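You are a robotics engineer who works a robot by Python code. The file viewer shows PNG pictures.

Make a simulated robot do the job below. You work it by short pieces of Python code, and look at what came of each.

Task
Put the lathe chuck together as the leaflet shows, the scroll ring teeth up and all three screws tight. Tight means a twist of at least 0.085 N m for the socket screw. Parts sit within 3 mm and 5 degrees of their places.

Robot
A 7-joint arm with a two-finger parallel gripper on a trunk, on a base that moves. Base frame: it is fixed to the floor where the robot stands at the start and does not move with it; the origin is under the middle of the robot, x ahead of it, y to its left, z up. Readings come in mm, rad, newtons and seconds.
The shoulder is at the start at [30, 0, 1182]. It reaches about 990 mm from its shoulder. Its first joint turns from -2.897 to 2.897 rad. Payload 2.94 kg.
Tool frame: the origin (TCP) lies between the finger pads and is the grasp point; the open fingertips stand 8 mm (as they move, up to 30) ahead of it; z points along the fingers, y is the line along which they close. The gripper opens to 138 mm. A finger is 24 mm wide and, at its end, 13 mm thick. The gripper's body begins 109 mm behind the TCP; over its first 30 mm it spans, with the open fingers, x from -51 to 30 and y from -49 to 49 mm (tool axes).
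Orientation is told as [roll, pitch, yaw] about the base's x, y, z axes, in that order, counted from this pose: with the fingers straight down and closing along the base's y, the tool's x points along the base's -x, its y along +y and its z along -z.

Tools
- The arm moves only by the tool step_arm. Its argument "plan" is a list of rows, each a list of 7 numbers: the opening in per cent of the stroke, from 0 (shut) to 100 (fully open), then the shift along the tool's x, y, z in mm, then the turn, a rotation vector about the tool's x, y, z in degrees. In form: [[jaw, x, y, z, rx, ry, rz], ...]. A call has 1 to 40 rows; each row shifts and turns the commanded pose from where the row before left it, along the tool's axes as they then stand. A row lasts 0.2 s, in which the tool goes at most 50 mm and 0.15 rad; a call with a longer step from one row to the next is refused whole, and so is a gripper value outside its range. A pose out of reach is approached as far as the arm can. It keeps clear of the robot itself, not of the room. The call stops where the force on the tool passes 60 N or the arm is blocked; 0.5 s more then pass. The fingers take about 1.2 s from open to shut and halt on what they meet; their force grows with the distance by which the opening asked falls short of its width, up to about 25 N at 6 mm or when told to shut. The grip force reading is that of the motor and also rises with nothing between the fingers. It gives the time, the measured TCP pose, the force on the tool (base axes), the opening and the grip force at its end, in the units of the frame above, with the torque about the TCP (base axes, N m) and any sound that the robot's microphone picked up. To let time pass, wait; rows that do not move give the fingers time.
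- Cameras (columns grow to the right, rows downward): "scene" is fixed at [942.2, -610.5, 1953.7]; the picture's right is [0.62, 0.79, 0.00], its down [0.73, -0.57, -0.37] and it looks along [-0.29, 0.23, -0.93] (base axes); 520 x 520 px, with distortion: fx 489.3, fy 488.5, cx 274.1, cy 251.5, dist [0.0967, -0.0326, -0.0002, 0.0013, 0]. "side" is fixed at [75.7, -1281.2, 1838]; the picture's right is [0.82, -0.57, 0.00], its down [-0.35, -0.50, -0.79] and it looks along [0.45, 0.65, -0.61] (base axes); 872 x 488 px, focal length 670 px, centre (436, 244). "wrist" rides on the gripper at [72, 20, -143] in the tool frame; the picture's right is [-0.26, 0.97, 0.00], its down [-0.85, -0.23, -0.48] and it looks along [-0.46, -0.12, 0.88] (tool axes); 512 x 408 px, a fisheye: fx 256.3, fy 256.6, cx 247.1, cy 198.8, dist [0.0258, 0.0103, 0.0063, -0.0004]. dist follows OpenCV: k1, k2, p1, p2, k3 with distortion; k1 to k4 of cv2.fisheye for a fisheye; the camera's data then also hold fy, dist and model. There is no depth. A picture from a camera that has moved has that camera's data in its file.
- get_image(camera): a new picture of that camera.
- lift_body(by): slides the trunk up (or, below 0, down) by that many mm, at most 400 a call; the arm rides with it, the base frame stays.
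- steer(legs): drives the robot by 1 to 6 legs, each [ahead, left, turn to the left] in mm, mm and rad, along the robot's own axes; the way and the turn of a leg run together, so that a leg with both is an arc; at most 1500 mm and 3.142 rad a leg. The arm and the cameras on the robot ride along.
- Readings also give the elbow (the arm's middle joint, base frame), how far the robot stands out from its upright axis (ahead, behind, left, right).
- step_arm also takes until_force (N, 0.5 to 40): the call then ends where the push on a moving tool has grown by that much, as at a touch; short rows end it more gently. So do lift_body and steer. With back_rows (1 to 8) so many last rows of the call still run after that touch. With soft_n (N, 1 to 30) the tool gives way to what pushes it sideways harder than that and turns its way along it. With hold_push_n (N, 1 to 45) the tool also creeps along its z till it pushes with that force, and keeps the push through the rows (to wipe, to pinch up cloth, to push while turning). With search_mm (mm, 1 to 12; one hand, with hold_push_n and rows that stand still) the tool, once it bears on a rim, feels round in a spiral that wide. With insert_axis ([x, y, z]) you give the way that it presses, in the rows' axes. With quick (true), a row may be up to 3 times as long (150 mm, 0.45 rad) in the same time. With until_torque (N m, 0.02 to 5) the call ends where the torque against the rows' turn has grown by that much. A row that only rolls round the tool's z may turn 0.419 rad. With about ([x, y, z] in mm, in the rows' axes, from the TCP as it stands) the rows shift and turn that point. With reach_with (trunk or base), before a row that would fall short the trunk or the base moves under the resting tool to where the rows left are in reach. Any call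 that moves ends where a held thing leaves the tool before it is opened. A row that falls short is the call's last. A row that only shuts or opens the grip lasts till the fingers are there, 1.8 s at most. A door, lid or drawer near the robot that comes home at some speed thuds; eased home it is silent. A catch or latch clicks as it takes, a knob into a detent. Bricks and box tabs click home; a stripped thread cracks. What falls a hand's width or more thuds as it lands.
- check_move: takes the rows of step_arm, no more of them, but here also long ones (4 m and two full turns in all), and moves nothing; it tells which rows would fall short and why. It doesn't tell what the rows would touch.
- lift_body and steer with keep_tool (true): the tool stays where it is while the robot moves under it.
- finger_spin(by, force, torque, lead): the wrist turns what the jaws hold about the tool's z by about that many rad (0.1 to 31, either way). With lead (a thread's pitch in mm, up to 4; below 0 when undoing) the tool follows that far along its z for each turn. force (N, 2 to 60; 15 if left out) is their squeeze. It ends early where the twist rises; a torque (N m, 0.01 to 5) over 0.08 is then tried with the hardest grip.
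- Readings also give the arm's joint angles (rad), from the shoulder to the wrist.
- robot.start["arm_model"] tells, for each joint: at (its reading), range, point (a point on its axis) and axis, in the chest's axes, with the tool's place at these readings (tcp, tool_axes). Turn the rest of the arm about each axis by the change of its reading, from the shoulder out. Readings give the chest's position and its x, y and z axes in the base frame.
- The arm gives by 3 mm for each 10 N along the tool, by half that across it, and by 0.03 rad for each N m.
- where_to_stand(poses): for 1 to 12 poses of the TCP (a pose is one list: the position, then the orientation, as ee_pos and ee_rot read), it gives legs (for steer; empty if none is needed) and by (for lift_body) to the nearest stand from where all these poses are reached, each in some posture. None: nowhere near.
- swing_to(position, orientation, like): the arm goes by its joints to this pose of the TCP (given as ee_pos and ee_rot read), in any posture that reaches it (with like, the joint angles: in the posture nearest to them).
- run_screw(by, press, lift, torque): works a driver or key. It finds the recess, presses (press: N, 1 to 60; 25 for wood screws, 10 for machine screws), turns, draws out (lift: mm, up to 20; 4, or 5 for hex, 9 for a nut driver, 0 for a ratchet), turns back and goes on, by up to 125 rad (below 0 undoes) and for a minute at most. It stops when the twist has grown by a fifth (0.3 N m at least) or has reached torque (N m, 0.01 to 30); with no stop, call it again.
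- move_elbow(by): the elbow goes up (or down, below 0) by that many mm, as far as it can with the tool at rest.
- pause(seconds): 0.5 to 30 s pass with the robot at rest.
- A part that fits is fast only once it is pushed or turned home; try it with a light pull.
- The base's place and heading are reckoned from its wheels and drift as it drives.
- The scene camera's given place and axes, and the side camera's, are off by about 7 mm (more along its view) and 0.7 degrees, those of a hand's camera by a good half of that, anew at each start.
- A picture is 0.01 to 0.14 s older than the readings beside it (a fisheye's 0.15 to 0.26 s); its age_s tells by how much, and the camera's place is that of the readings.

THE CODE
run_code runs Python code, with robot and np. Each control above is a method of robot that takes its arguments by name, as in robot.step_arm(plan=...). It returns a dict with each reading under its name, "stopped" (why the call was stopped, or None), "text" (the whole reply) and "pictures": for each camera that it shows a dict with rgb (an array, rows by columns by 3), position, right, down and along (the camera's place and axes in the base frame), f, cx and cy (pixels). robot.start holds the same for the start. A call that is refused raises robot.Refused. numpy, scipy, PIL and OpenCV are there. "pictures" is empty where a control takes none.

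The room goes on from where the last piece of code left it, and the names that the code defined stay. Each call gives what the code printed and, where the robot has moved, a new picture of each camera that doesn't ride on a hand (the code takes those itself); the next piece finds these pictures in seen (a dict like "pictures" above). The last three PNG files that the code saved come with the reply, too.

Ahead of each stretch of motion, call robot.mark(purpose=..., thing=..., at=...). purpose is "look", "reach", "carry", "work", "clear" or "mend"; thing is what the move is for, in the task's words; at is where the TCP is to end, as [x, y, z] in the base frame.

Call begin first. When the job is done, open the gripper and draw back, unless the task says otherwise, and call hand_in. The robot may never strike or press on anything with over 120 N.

Request:
begin()

```text
The code runs in /workdir/runs/start0.
time_s: 0.0
ee_pos: [316.0, -295.8, 1174.7]
ee_rot: [0.0, 0.0, -0.002]
wrist_force: [0.4, -0.5, 0.1]
wrist_torque: [-0.01, 0.01, 0.0]
width: 137.9
grasp_force: 0.1
joint angles: [0.874, 0.103, 0.079, 1.824, -0.009, 1.215, -0.794]
elbow: [79.5, -53.9, 1534.8]
trunk travel left (down, up): [-402.0, 52.0]
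robot x, y, heading: [1.1, -2.7, 0.001]
stands out: [367.0, 283.0, 283.0, 388.0]
chest position: [0.9, -0.0, 1181.4]
chest axes: [[1.0, 0.0, 0.0], [0.0, 1.0, 0.0], [0.0, 0.0, 1.0]]
at 0 s; pictures: scene, side
```

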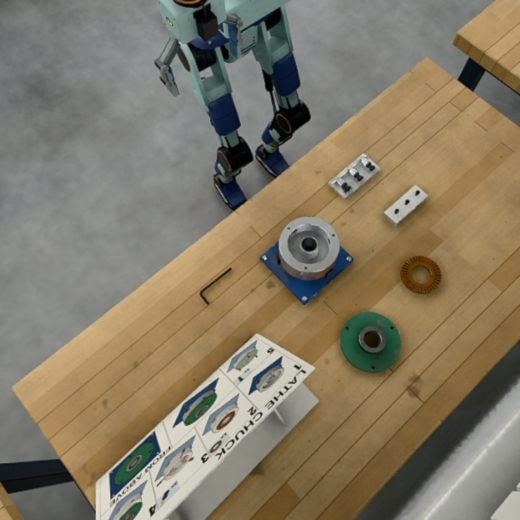

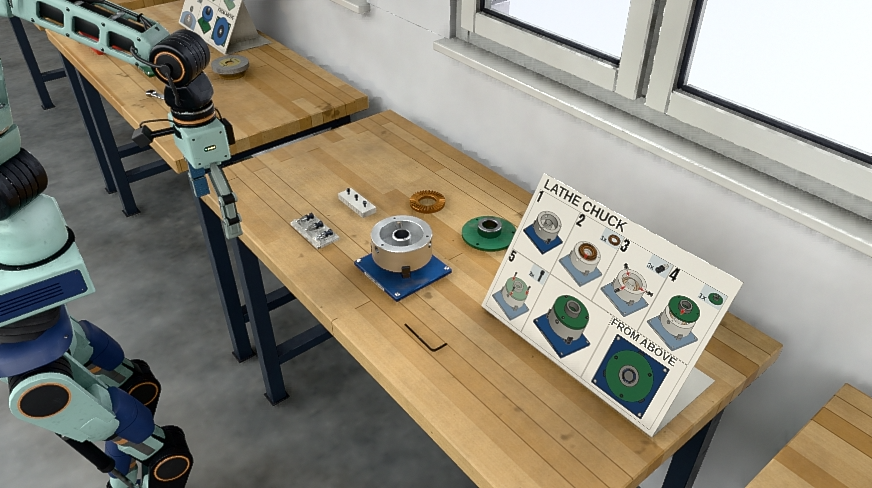

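```python
from PIL import Image
import cv2, json
print(robot.start.keys())
print(robot.start['arm_model'])
for k,v in robot.start['pictures'].items():
    print(k,{a:(b if a!='rgb' else b.shape) for a,b in v.items()})
def crop(img,box,s,name):
    x0,y0,x1,y1=box
    im=cv2.resize(img[y0:y1,x0:x1],None,fx=s,fy=s,interpolation=cv2.INTER_CUBIC)
    Image.fromarray(im).save(name)
w=robot.get_image(camera='wrist')
print(w.keys()); 
wp=w['pictures']['wrist']
print({a:(b if a!='rgb' else b.shape) for a,b in wp.items()})
crop(wp['rgb'],(0,0,512,408),2,'w.png')
crop(robot.start['pictures']['side']['rgb'],(470,160,760,445),4,'a.png')
crop(robot.start['pictures']['scene']['rgb'],(190,140,460,390),4,'b.png')
```

```text
dict_keys(['stopped', 'text', 'time_s', 'ee_pos', 'ee_rot', 'wrist_force', 'wrist_torque', 'width', 'grasp_force', 'joint angles', 'elbow', 'trunk travel left (down, up)', 'robot x, y, heading', 'stands out', 'chest position', 'chest axes', 'pictures', 'arm_model'])
{'at': [0.87371, 0.10315, 0.07784, 1.82404, -0.00855, 1.21457, -0.79325], 'range': [[-2.86234, 2.86234], [-1.46608, 2.05949], [-2.56563, 2.56563], [0.03491, 2.56563], [-2.86234, 2.86234], [-2.00713, 2.00713], [-3.00197, 3.00197]], 'point': [[30.0, 0.0, -140.0], [30.0, 0.0, 0.0], [37.2, -8.5, 107.4], [77.6, -52.7, 354.6], [159.4, -136.3, 347.6], [315.9, -295.2, 264.6], [315.9, -295.2, 194.6]], 'axis': [[0.0, 0.0, -1.0], [0.7667, 0.642, 0.0], [0.0662, -0.079, 0.9947], [0.7147, 0.6993, 0.008], [0.6575, -0.6679, -0.3488], [0.7127, 0.7015, 0.0], [0.0, -0.0001, -1.0]], 'slides': [False, False, False, False, False, False, False], 'tcp': [315.9, -295.2, -7.4], 'tool_axes': [[-1.0, 0.0, 0.0], [0.0, 1.0, -0.0001], [0.0, -0.0001, -1.0]]}
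scene {'position': array([ 942.2, -610.5, 1953.7]), 'right': array([0.6192, 0.7852, 0.    ]), 'down': array([ 0.7286, -0.5746, -0.3728]), 'along': array([-0.2927,  0.2308, -0.9279]), 'f': 489.3, 'cx': 274.1, 'cy': 251.5, 'fy': 488.5, 'dist': array([ 0.0967, -0.0326, -0.0002,  0.0013,  0.    ]), 'model': 'radial', 'age_s': 0.091, 'rgb': (520, 520, 3)}
wrist {'position': array([ 243.8, -275.1, 1317. ]), 'right': array([ 2.613e-01,  9.653e-01, -9.000e-04]), 'down': array([ 0.8498, -0.2297,  0.4745]), 'along': array([ 0.4578, -0.1247, -0.8803]), 'f': 256.3, 'cx': 247.1, 'cy': 198.8, 'fy': 256.6, 'dist': array([ 0.0258,  0.0103,  0.0063, -0.0004]), 'model': 'fisheye', 'age_s': 0.243, 'rgb': (408, 512, 3)}
side {'position': array([   75.7, -1281.2,  1838. ]), 'right': array([ 0.821, -0.571,  0.   ]), 'down': array([-0.3498, -0.5029, -0.7904]), 'along': array([ 0.4513,  0.6489, -0.6126]), 'f': 670.4, 'cx': 436.0, 'cy': 244.0, 'age_s': 0.086, 'rgb': (488, 872, 3)}
dict_keys(['stopped', 'text', 'taken', 'pictures'])
{'position': array([ 243.8, -275.1, 1317. ]), 'right': array([ 2.613e-01,  9.653e-01, -9.000e-04]), 'down': array([ 0.8498, -0.2297,  0.4745]), 'along': array([ 0.4578, -0.1247, -0.8803]), 'f': 256.3, 'cx': 247.1, 'cy': 198.8, 'fy': 256.6, 'dist': array([ 0.0258,  0.0103,  0.0063, -0.0004]), 'model': 'fisheye', 'age_s': 0.243, 'rgb': (408, 512, 3)}
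at 0 s; pictures: w.png, a.png, b.png
```

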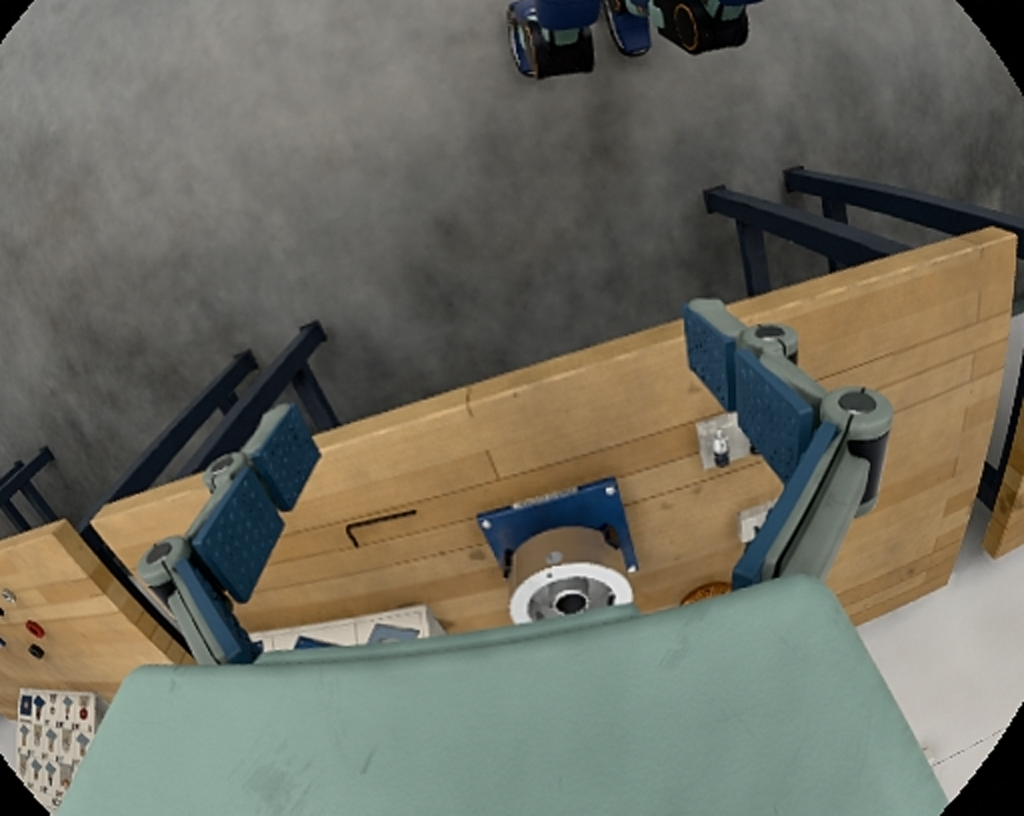

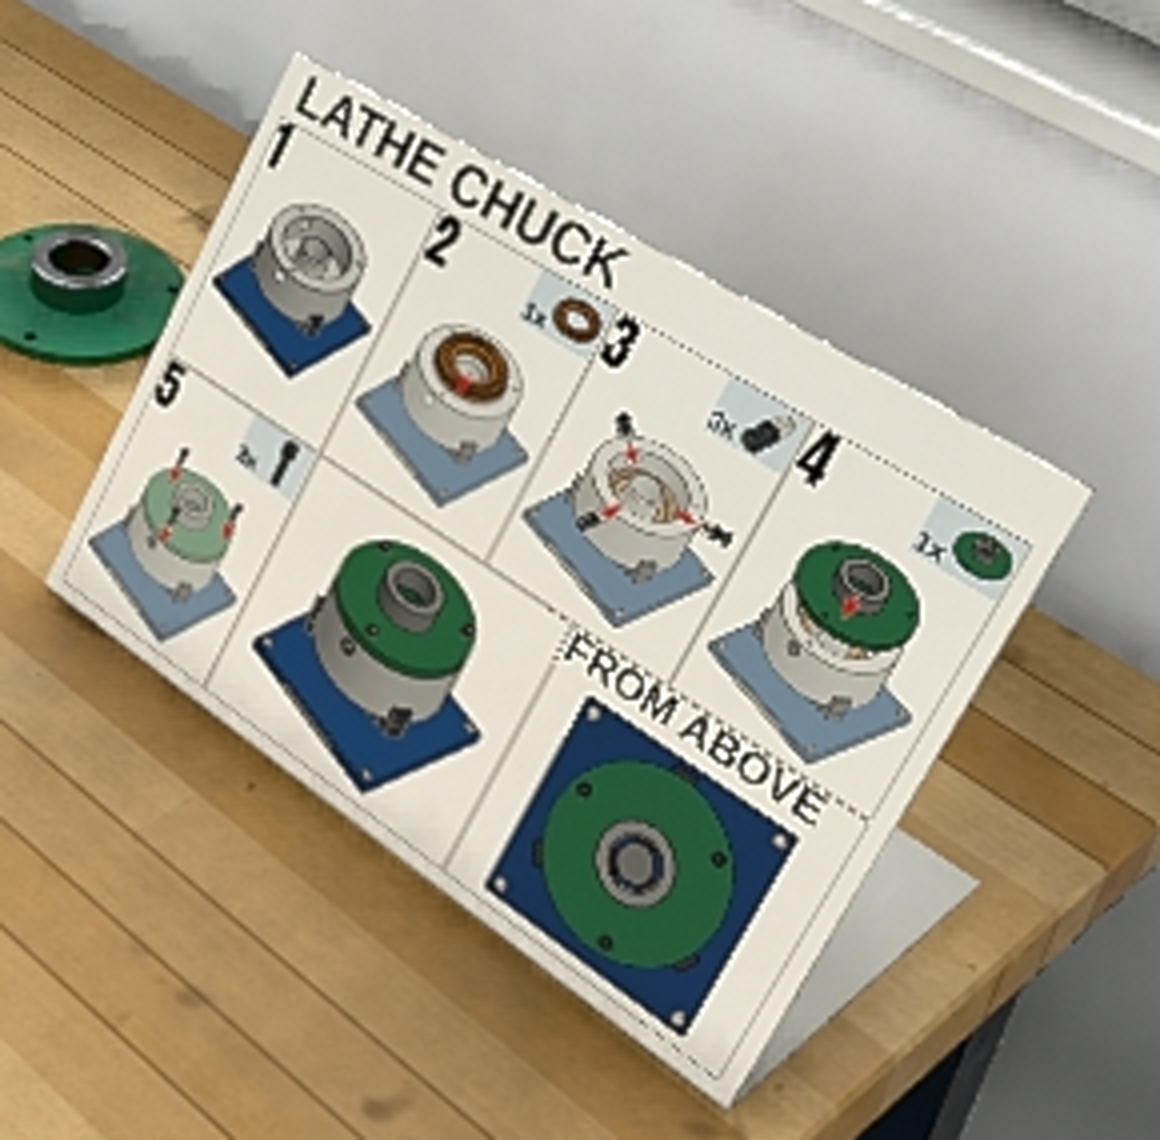

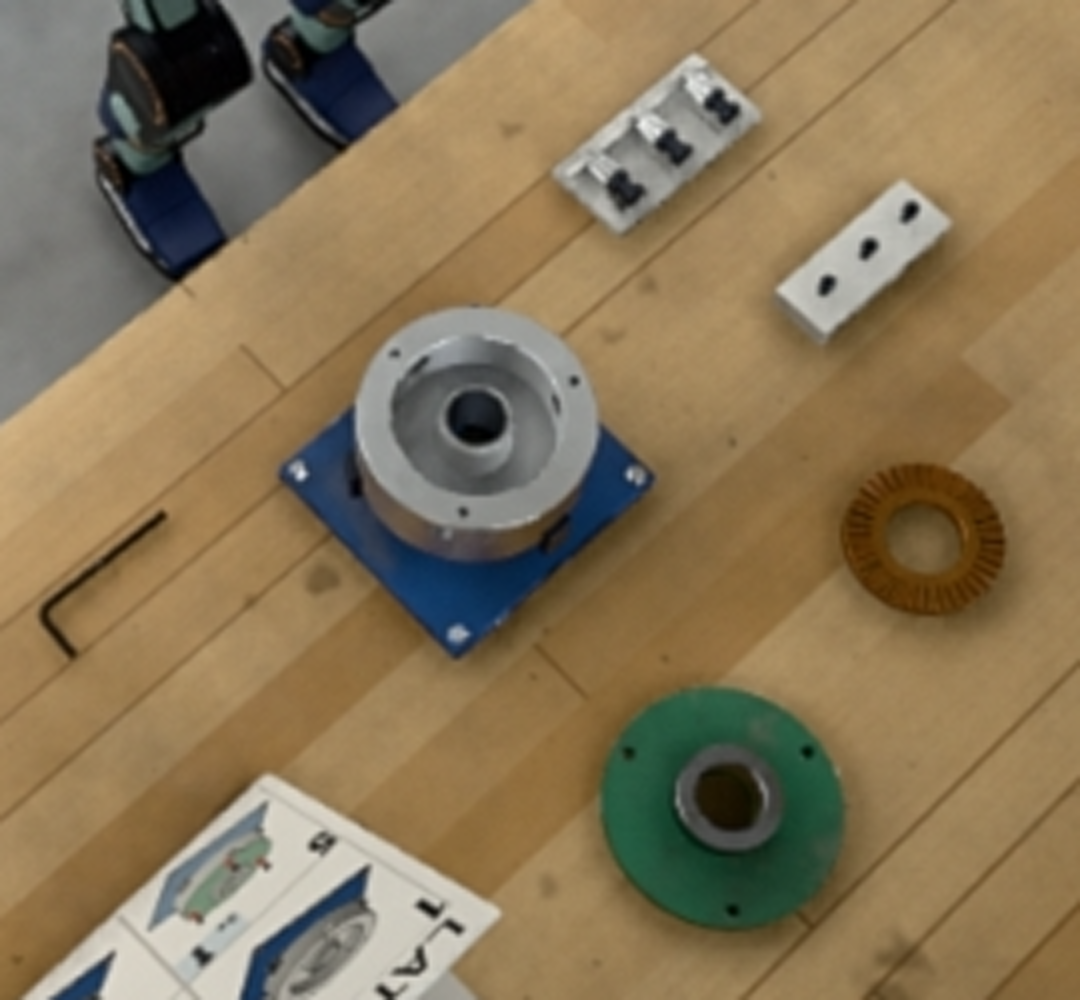

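```python
def grab(cam,n=6):
    ps=[robot.get_image(camera=cam)['pictures'][cam] for i in range(n)]
    p=dict(ps[-1]); p['rgb']=np.clip(np.mean([q['rgb'].astype(float) for q in ps],0)+.5,0,255).astype(np.uint8)
    return p
S0=grab('scene',10); D0=grab('side',10); W0=grab('wrist',10)
def crop(img,box,s,name=None):
    x0,y0,x1,y1=box
    im=cv2.resize(img[y0:y1,x0:x1],None,fx=s,fy=s,interpolation=cv2.INTER_LANCZOS4)
    if name: Image.fromarray(im).save(name)
    return im
crop(D0['rgb'],(280,175,530,365),5,'a.png')
# rectify leaflet
src=np.float32([[544,173],[743,282.5],[653,436],[481.5,305]])
dst=np.float32([[0,0],[1400,0],[1400,1000],[0,1000]])
H=cv2.getPerspectiveTransform(src,dst)
Image.fromarray(cv2.warpPerspective(D0['rgb'],H,(1400,1000),flags=cv2.INTER_LANCZOS4)).save('b.png')
im=crop(S0['rgb'],(85,325,330,520),5)
Image.fromarray(im).rotate(-135+0,expand=True,resample=Image.BICUBIC).save('c.png')
```

```text
at 0 s; pictures: a.png, b.png, c.png
```

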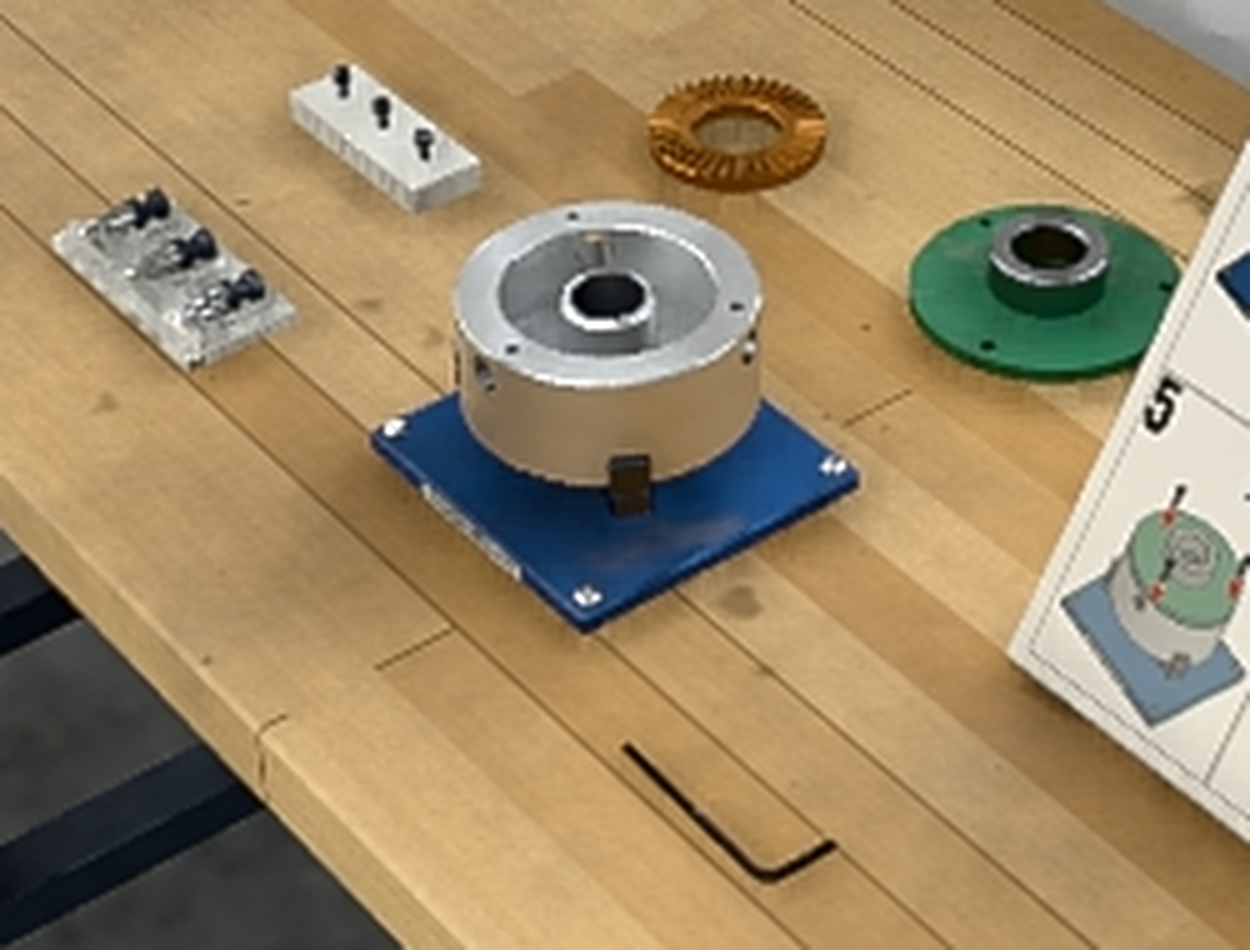

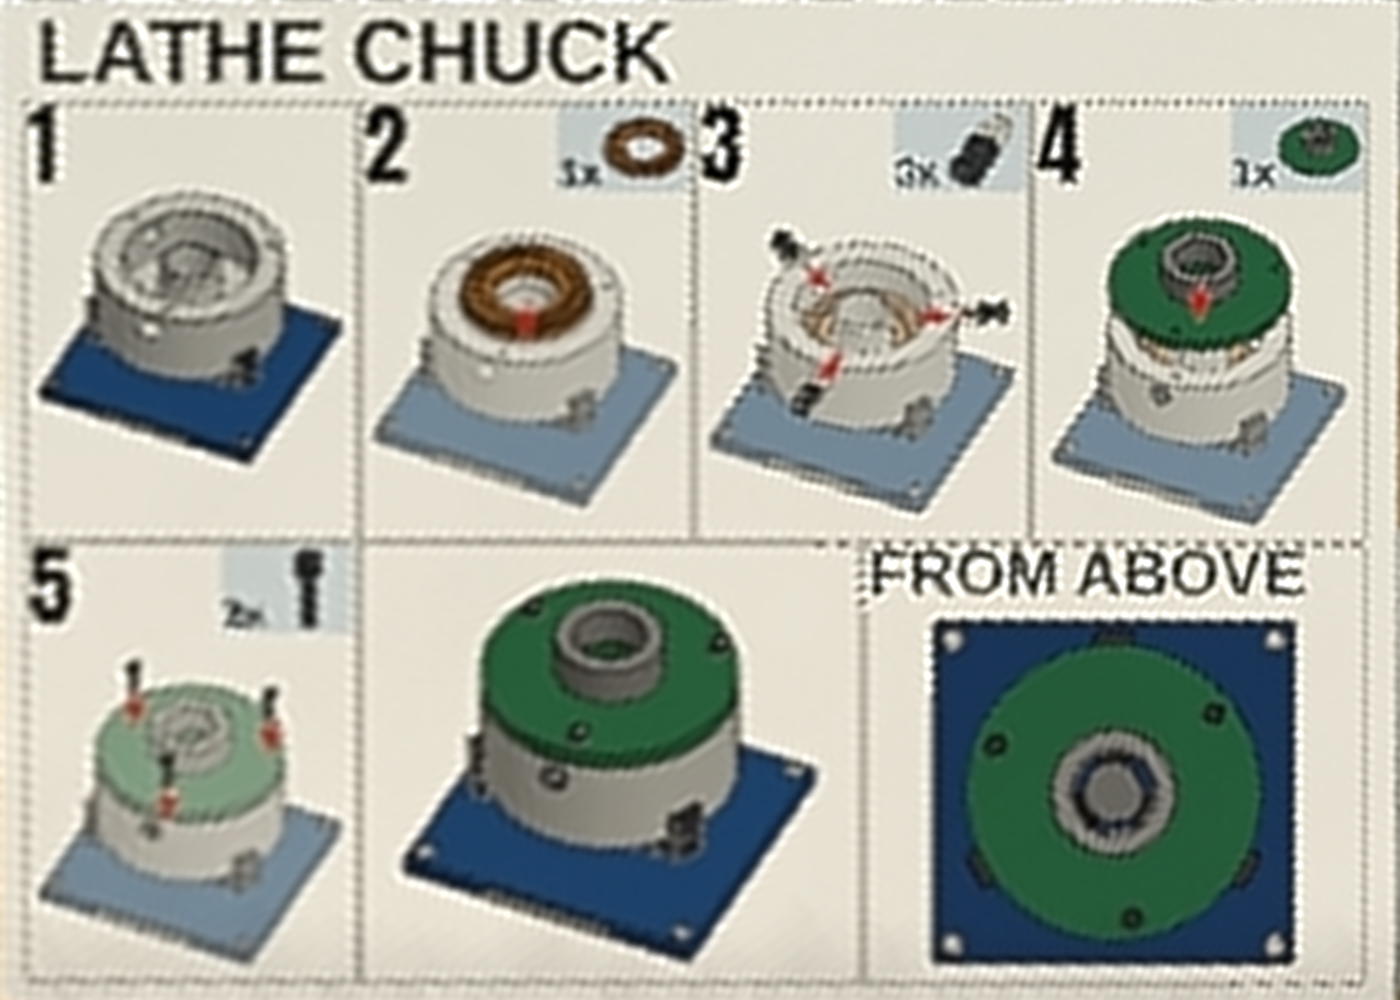

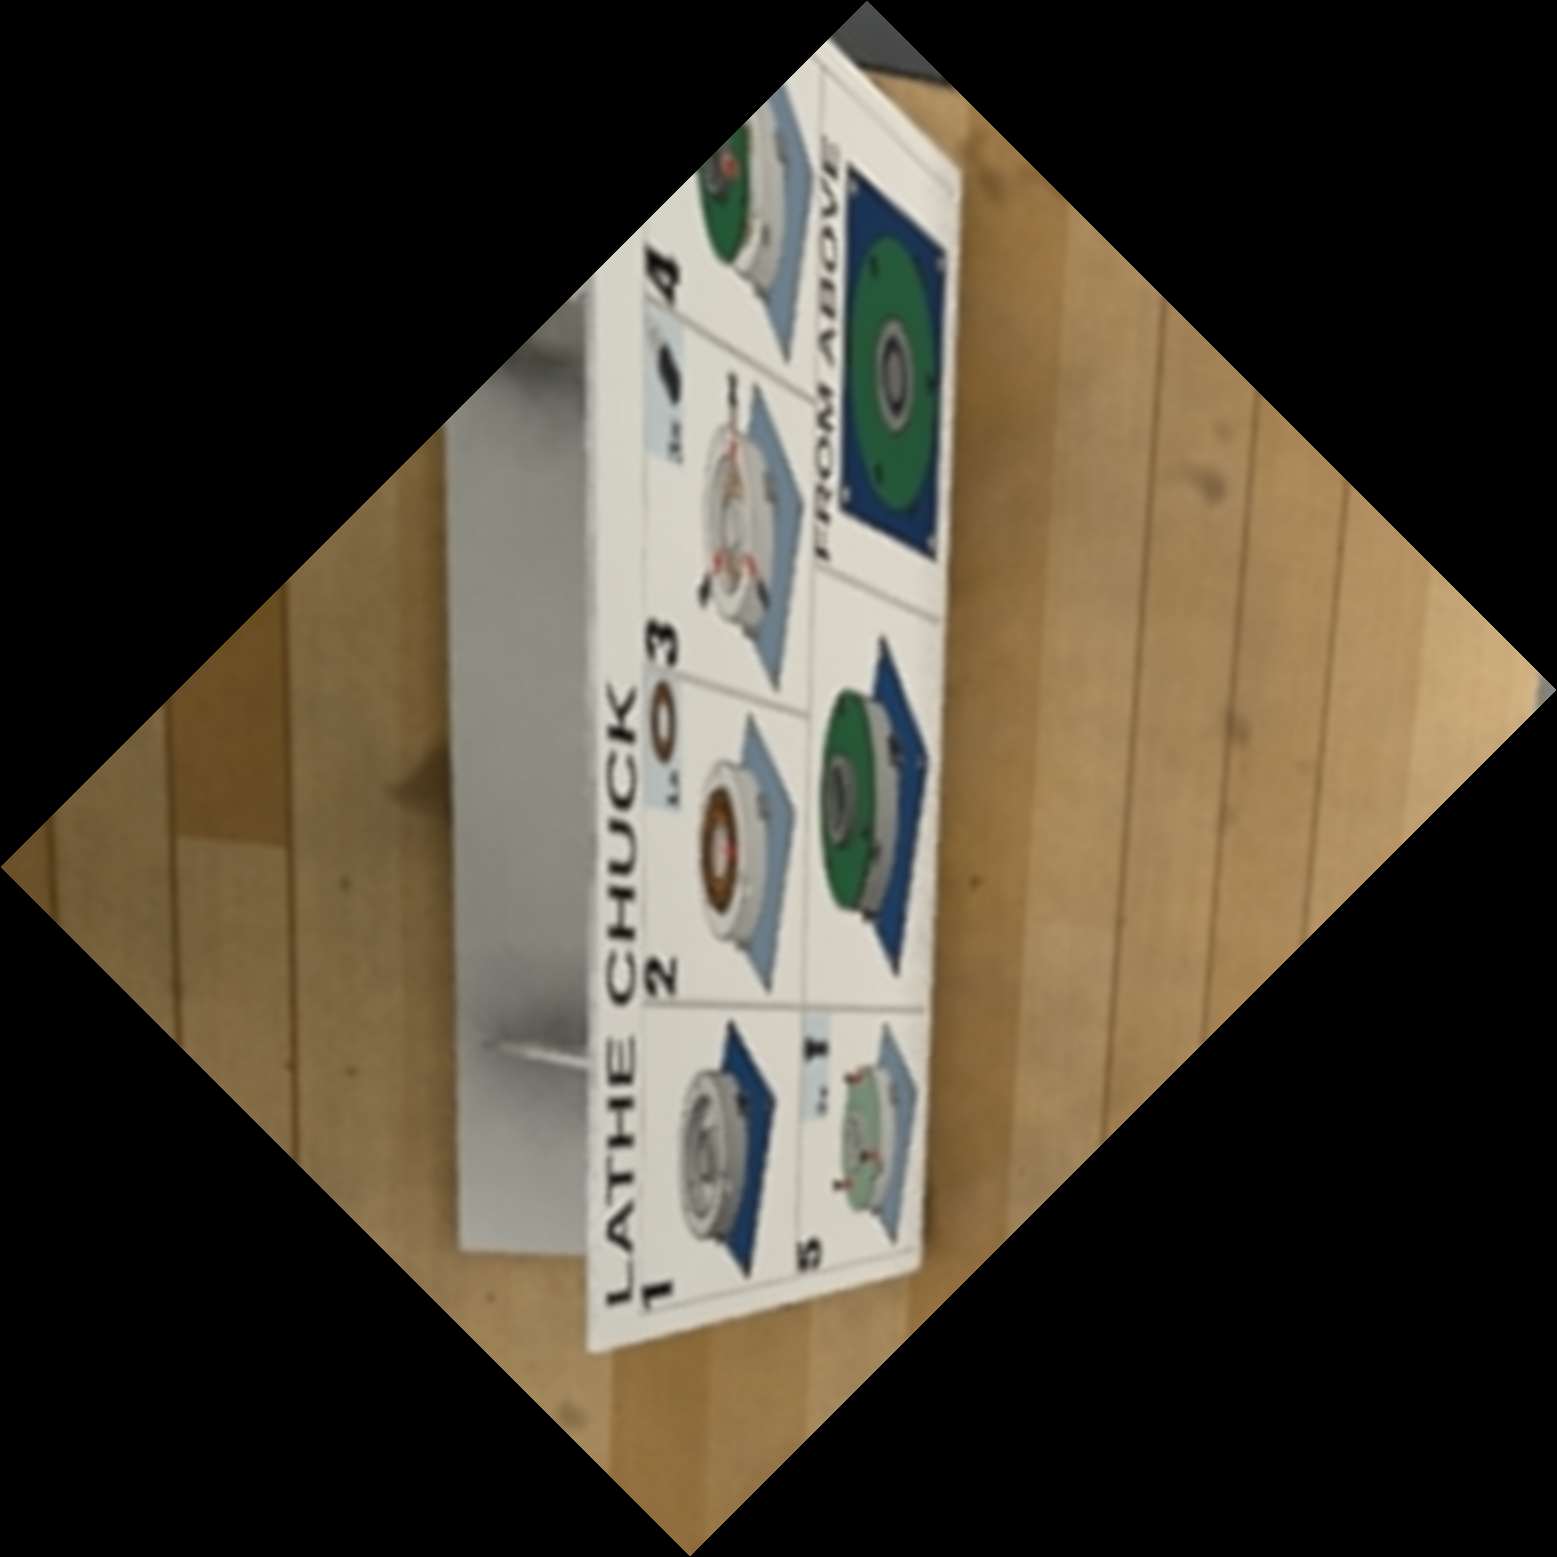

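```python
from scipy.spatial.transform import Rotation as Rot
from scipy.optimize import least_squares
np.set_printoptions(precision=2,suppress=True,linewidth=160)
def camR(p):
    M=np.stack([p['right'],p['down'],p['along']],1)
    U,_,Vt=np.linalg.svd(M); return U@Vt
def proj(p,X):
    X=np.asarray(X,float); sh=X.shape[:-1]
    c=(X.reshape(-1,3)-p['position'])@camR(p)
    fy=p.get('fy',p['f']); m=p.get('model')
    if m=='fisheye':
        r=np.hypot(c[:,0],c[:,1]); th=np.arctan2(r,c[:,2]); k=p['dist']
        td=th*(1+k[0]*th**2+k[1]*th**4+k[2]*th**6+k[3]*th**8)
        x=c[:,0]/np.maximum(r,1e-9)*td; y=c[:,1]/np.maximum(r,1e-9)*td
    else:
        x=c[:,0]/c[:,2]; y=c[:,1]/c[:,2]
        if m=='radial':
            k1,k2,p1,p2,k3=p['dist']; r2=x*x+y*y; g=1+k1*r2+k2*r2**2+k3*r2**3
            x,y=x*g+2*p1*x*y+p2*(r2+2*x*x), y*g+p1*(r2+2*y*y)+2*p2*x*y
    return np.stack([p['f']*x+p['cx'],fy*y+p['cy']],1).reshape(sh+(2,))
def ray(p,uv):
    uv=np.asarray(uv,float); sh=uv.shape[:-1]; uv=uv.reshape(-1,2)
    fy=p.get('fy',p['f']); m=p.get('model')
    x=(uv[:,0]-p['cx'])/p['f']; y=(uv[:,1]-p['cy'])/fy
    if m=='fisheye':
        td=np.hypot(x,y); th=td.copy(); k=p['dist']
        for i in range(30): th=td/(1+k[0]*th**2+k[1]*th**4+k[2]*th**6+k[3]*th**8)
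        d=np.stack([x/np.maximum(td,1e-9)*np.sin(th),y/np.maximum(td,1e-9)*np.sin(th),np.cos(th)],1)
    else:
        if m=='radial':
            K=np.array([[p['f'],0,p['cx']],[0,fy,p['cy']],[0,0,1]])
            q=cv2.undistortPoints(uv.reshape(-1,1,2),K,np.array(p['dist'])).reshape(-1,2); x,y=q[:,0],q[:,1]
        d=np.stack([x,y,np.ones_like(x)],1); d/=np.linalg.norm(d,axis=1)[:,None]
    return (d@camR(p).T).reshape(sh+(3,))
def onz(p,uv,z):
    d=ray(p,uv); t=(z-p['position'][2])/d[...,2]; return p['position']+d*t[...,None]
def tri(obs):
    A=np.zeros((3,3)); b=np.zeros(3)
    for p,uv in obs:
        d=ray(p,uv); M=np.eye(3)-np.outer(d,d); A+=M; b+=M@p['position']
    X=np.linalg.solve(A,b)
    return X,[np.round(proj(p,X)-uv,1) for p,uv in obs]
def uc(box,s,x,y): return np.array([box[0]+(x+.5)/s-.5,box[1]+(y+.5)/s-.5])
sb=(190,140); db=(280,175)
pts={'plateA':((298,470),(586,597),(486,524)),'plateB':((457,634),(833,466),None),'plateC':((637,475),None,(632,568)),'plateD':(None,(394,427),(610,490)),
'h1':((394,353),(512,349),(549,575)),'h2':((463,512),(737,306),None),'h3':((574,381),(573,216),None),
'c1':((628,752),(988,345),None),'c2':((733,910),(1166,286),None),'c3':((808,751),(986,222),None),'hub':((728,797),(1050,247),None),
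'ring':((923,537),(737,127),None),'s1':((827,284),(424,138),None),'s2':((868,246),(381,105),None),'s3':((910,209),(342,73),None),
'key1':((165,514),(626,745),(415,513)),'key2':((73,656),(835,845),(357,546)),'ctr':((476,416),(608,295),(570,602))}
for k,(a,b,c) in pts.items():
    o=[]
    if a:o.append((S0,uc(sb,4,*a)))
    if b:o.append((D0,uc(db,5,*b)))
    if c:o.append((W0,uc((0,0),2,*c)))
    print(k,*tri(o))
```

```text
plateA [ 605.26 -379.62  901.29] [array([-1.9,  0.5]), array([ 0.8, -1.2]), array([ 1.5, -1. ])]
plateB [ 738.94 -365.51  896.19] [array([-0.1,  0.3]), array([-0.3, -0.1])]
plateC [ 729.43 -230.04  901.6 ] [array([-2. ,  1.2]), array([2.2, 0.3])]
plateD [ 588.43 -246.72  909.75] [array([ 0.3, -0.5]), array([-0.2, -0.5])]
h1 [ 611.34 -317.08  987.9 ] [array([-2.2,  0.8]), array([ 0.5, -0.5]), array([ 2.5, -0.3])]
h2 [ 706.04 -340.47  982.79] [array([-0.1,  0.3]), array([-0.3, -0.1])]
h3 [ 684.52 -244.62  981.98] [array([-0. ,  0.1]), array([-0.1, -0.1])]
c1 [ 847.96 -334.94  895.77] [array([-0.1,  0.4]), array([-0.4, -0.2])]
c2 [ 944.51 -347.25  895.73] [array([-0. ,  0.2]), array([-0.2, -0.1])]
c3 [ 907.12 -257.21  895.1 ] [array([-0. ,  0.3]), array([-0.2, -0.1])]
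hub [ 899.84 -314.6   917.39] [array([-0. ,  0.1]), array([-0.1, -0. ])]
ring [ 856.42 -119.45  893.08] [array([ 0. , -0.1]), array([0.1, 0. ])]
s1 [710.23 -60.32 910.51] [array([-0. ,  0.1]), array([-0.1, -0.1])]
s2 [706.77 -24.36 911.38] [array([ 0., -0.]), array([0., 0.])]
s3 [704.44  11.57 912.08] [array([-0. ,  0.1]), array([-0.1, -0. ])]
key1 [ 576.96 -453.86  892.31] [array([-1.5,  0.5]), array([ 0.8, -1.7]), array([ 1. , -1.3])]
key2 [ 613.61 -543.59  889.39] [array([-1.1,  0.8]), array([-0.1, -1.5]), array([ 0.5, -0.9])]
ctr [ 665.92 -304.71  983.31] [array([-2.4,  0.8]), array([0.4, 0. ]), array([2.8, 0.3])]
at 0 s; pictures: none, as the robot has not moved
```

```python
def ortho(p,c,half,z,s,name=None,grid=None):
    # top view: image right = -y, image up = +x
    hx,hy=(half,half) if np.isscalar(half) else half
    xs=c[0]+hx-(np.arange(int(2*hx*s))+.5)/s; ys=c[1]+hy-(np.arange(int(2*hy*s))+.5)/s
    X,Y=np.meshgrid(xs,ys,indexing='ij')
    uv=proj(p,np.stack([X,Y,np.full_like(X,z)],-1)).astype(np.float32)
    im=cv2.remap(p['rgb'],uv[...,0],uv[...,1],cv2.INTER_CUBIC)
    if grid:
        o=im.copy()
        for x in np.arange(np.ceil((c[0]-hx)/grid)*grid,c[0]+hx,grid):
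            r=int((c[0]+hx-x)*s); cv2.line(o,(0,r),(im.shape[1],r),(255,0,0),1); cv2.putText(im,'%d'%x,(2,r-2),0,.45,(255,255,0),1); cv2.putText(o,'%d'%x,(2,r-2),0,.45,(255,255,0),1)
        for y in np.arange(np.ceil((c[1]-hy)/grid)*grid,c[1]+hy,grid):
            r=int((c[1]+hy-y)*s); cv2.line(o,(r,0),(r,im.shape[0]),(255,0,0),1); cv2.putText(im,'%d'%y,(r+2,12),0,.45,(255,255,0),1); cv2.putText(o,'%d'%y,(r+2,12),0,.45,(255,255,0),1)
        im=cv2.addWeighted(im,.65,o,.35,0)
    if name: Image.fromarray(im).save(name)
    return im
ortho(S0,(750,-350),(400,700),888,1,'a.png',100)
for uv in [(12,387),(427,57),(235,210)]: print(onz(S0,np.array(uv),888))
print('leaflet', tri([(S0,(256.5,333)),(D0,(481.5,305))]), tri([(S0,(315,368)),(D0,(544,173))]))
d=np.radians
poses=[[856,-119,895,0,0,0],[900,-314,910,0,0,0],[900,-314,1040,0,0,0],[856,-119,1040,0,0,0],[667,-301,1000,0,0,0],[570,-311,965,0,0,d(6)],[725,-380,965,0,0,d(126)],[707,-210,965,0,0,d(66)],[600,-50,905,0,0,d(-175)],[707,-24,910,0,0,0]]
print(robot.where_to_stand(poses=poses))
```

```text
[ 508.05 -956.31  888.  ]
[414.88 334.57 888.  ]
[ 461.86 -352.61  888.  ]
leaflet (array([ 734.6 , -496.44,  887.85]), [array([-0.2,  0.7]), array([-0.7, -0.2])]) (array([ 887.54, -483.35, 1146.23]), [array([ 0. , -0.2]), array([0.1, 0. ])])
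{'stopped': None, 'text': 'legs: [[300.0, -150.0, 0.0]]\nby: 0.0', 'legs': [[300.0, -150.0, 0.0]], 'by': 0.0, 'pictures': {}}
at 0 s; pictures: scene, side, a.png
```

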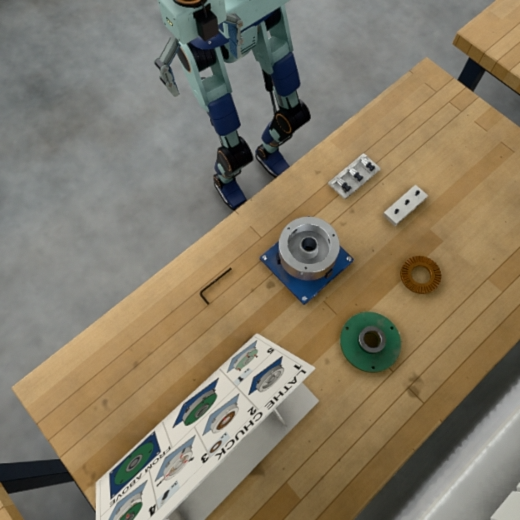

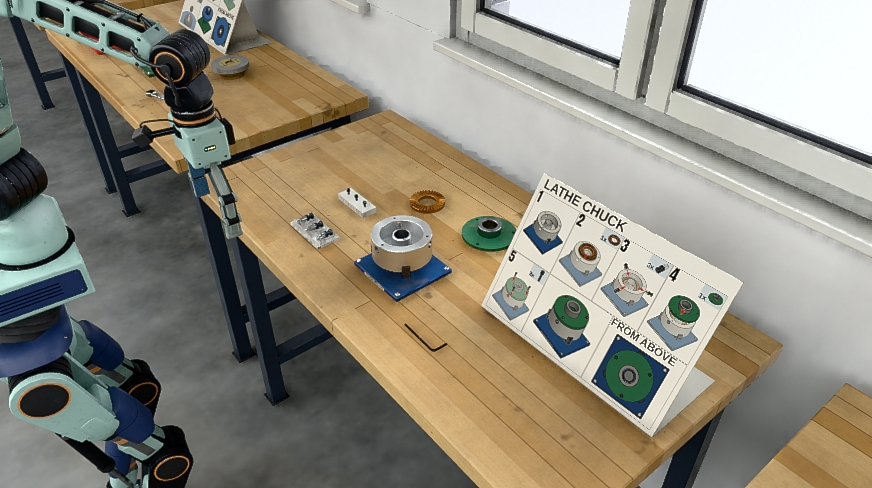

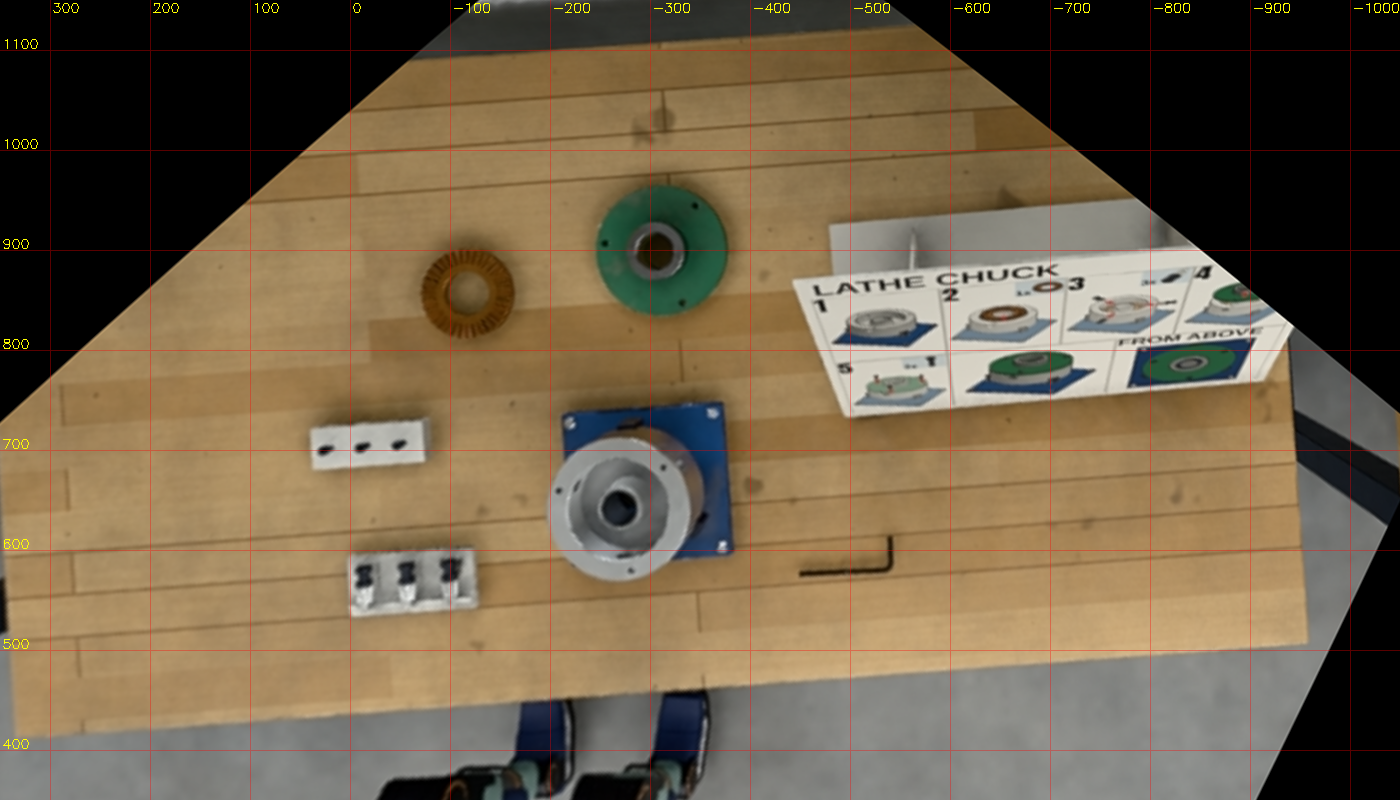

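```python
a=ortho(S0,(667,-301),80,982,4,None,20); b=ortho(S0,(856,-119),80,895,4,None,20)
c=ortho(D0,(667,-301),80,982,4,None,20); e=ortho(S0,(575,-60),80,903,4,None,20)
Image.fromarray(np.vstack([np.hstack([a,b]),np.hstack([c,e])])).save('a.png')
a=crop(D0['rgb'],(400,180,455,220),14); b=crop(D0['rgb'],(287,208,342,248),14)
c=crop(D0['rgb'],(330,180,385,220),14); e=crop(D0['rgb'],(375,212,430,252),14)
Image.fromarray(np.vstack([np.hstack([a,b]),np.hstack([c,e])])).save('b.png')
```

```text
at 0 s; pictures: a.png, b.png
```

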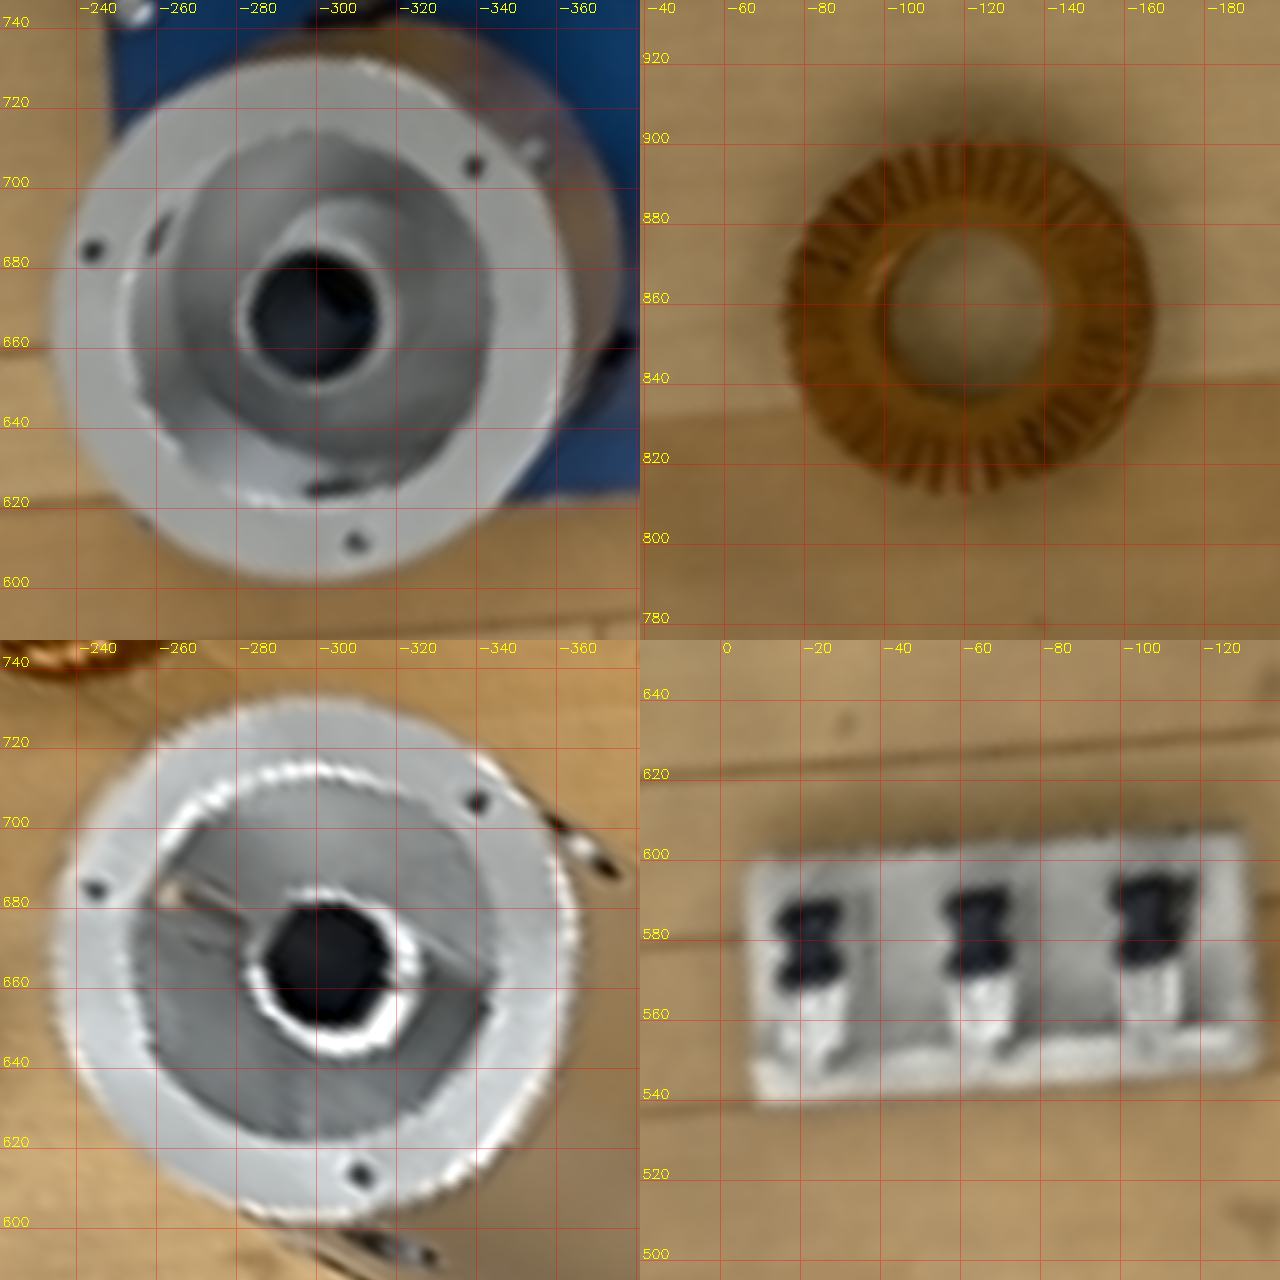

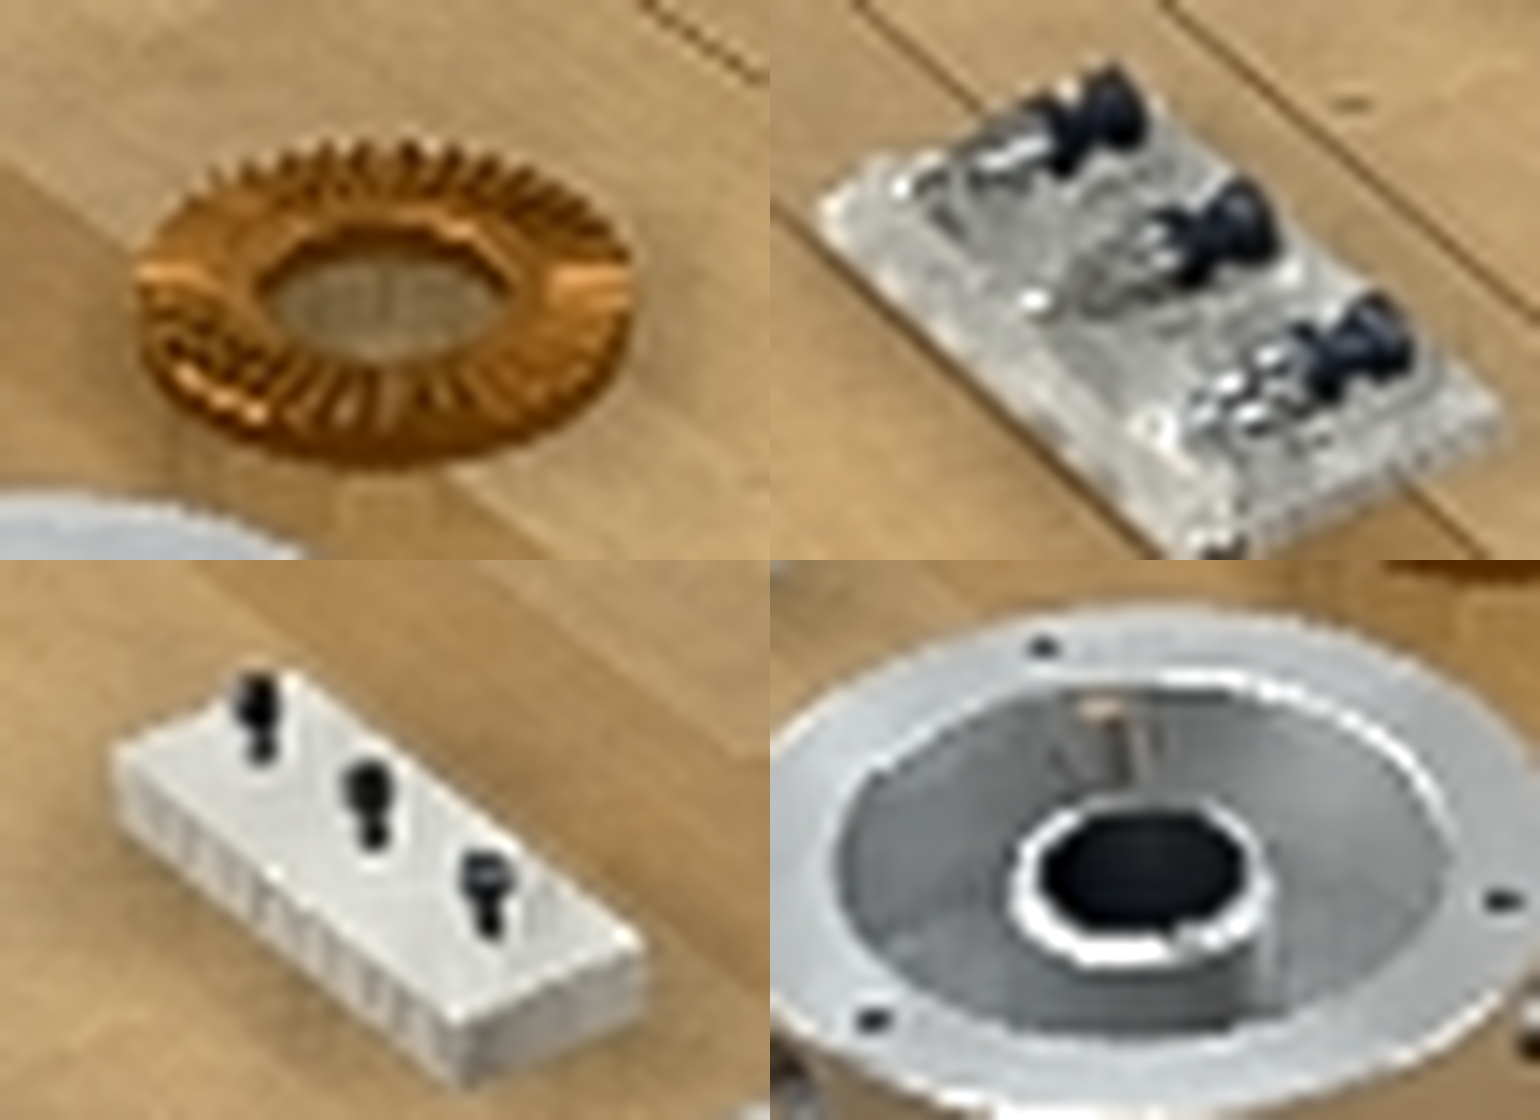

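```python
ortho(W0,(600,-250),(200,350),888,2,'a.png',50)
R0=np.diag([-1.,1,-1])
def Rof(rot): return Rot.from_euler('xyz',rot).as_matrix()@R0
def Ryaw(y,pitch=0): return Rof(np.radians([0,pitch,y]))
def rotof(R): return Rot.from_matrix(R@R0.T).as_euler('xyz')
LAST={'r':robot.start}
def show(r,full=False):
    LAST['r']=r
    if full: print(r['text'])
    else: print('t',r['time_s'],'pos',np.array(r['ee_pos']),'rot',np.degrees(r['ee_rot']),'F',np.array(r['wrist_force']),'T',list(r['wrist_torque']),'w',r['width'],'g',r['grasp_force'],'stop',r['stopped'])
    return r
def cur():
    r=LAST['r']; return np.array(r['ee_pos'],float),Rof(r['ee_rot'])
def rows_from(poses,jaws,start):
    p,R=start; rows=[]
    for (q,Q),j in zip(poses,jaws):
        rows.append([float(j)]+list(map(float,R.T@(q-p)))+list(map(float,np.degrees(Rot.from_matrix(R.T@Q).as_rotvec()))))
        p,R=q,Q
    return rows
def J(mm): return float(np.clip(mm/138*100,0,100))
print(robot.check_move(plan=[[100,-300,200,200,0,0,0]])['text'])
```

```text
every row is in reach
at 0 s; pictures: scene, side, a.png
```

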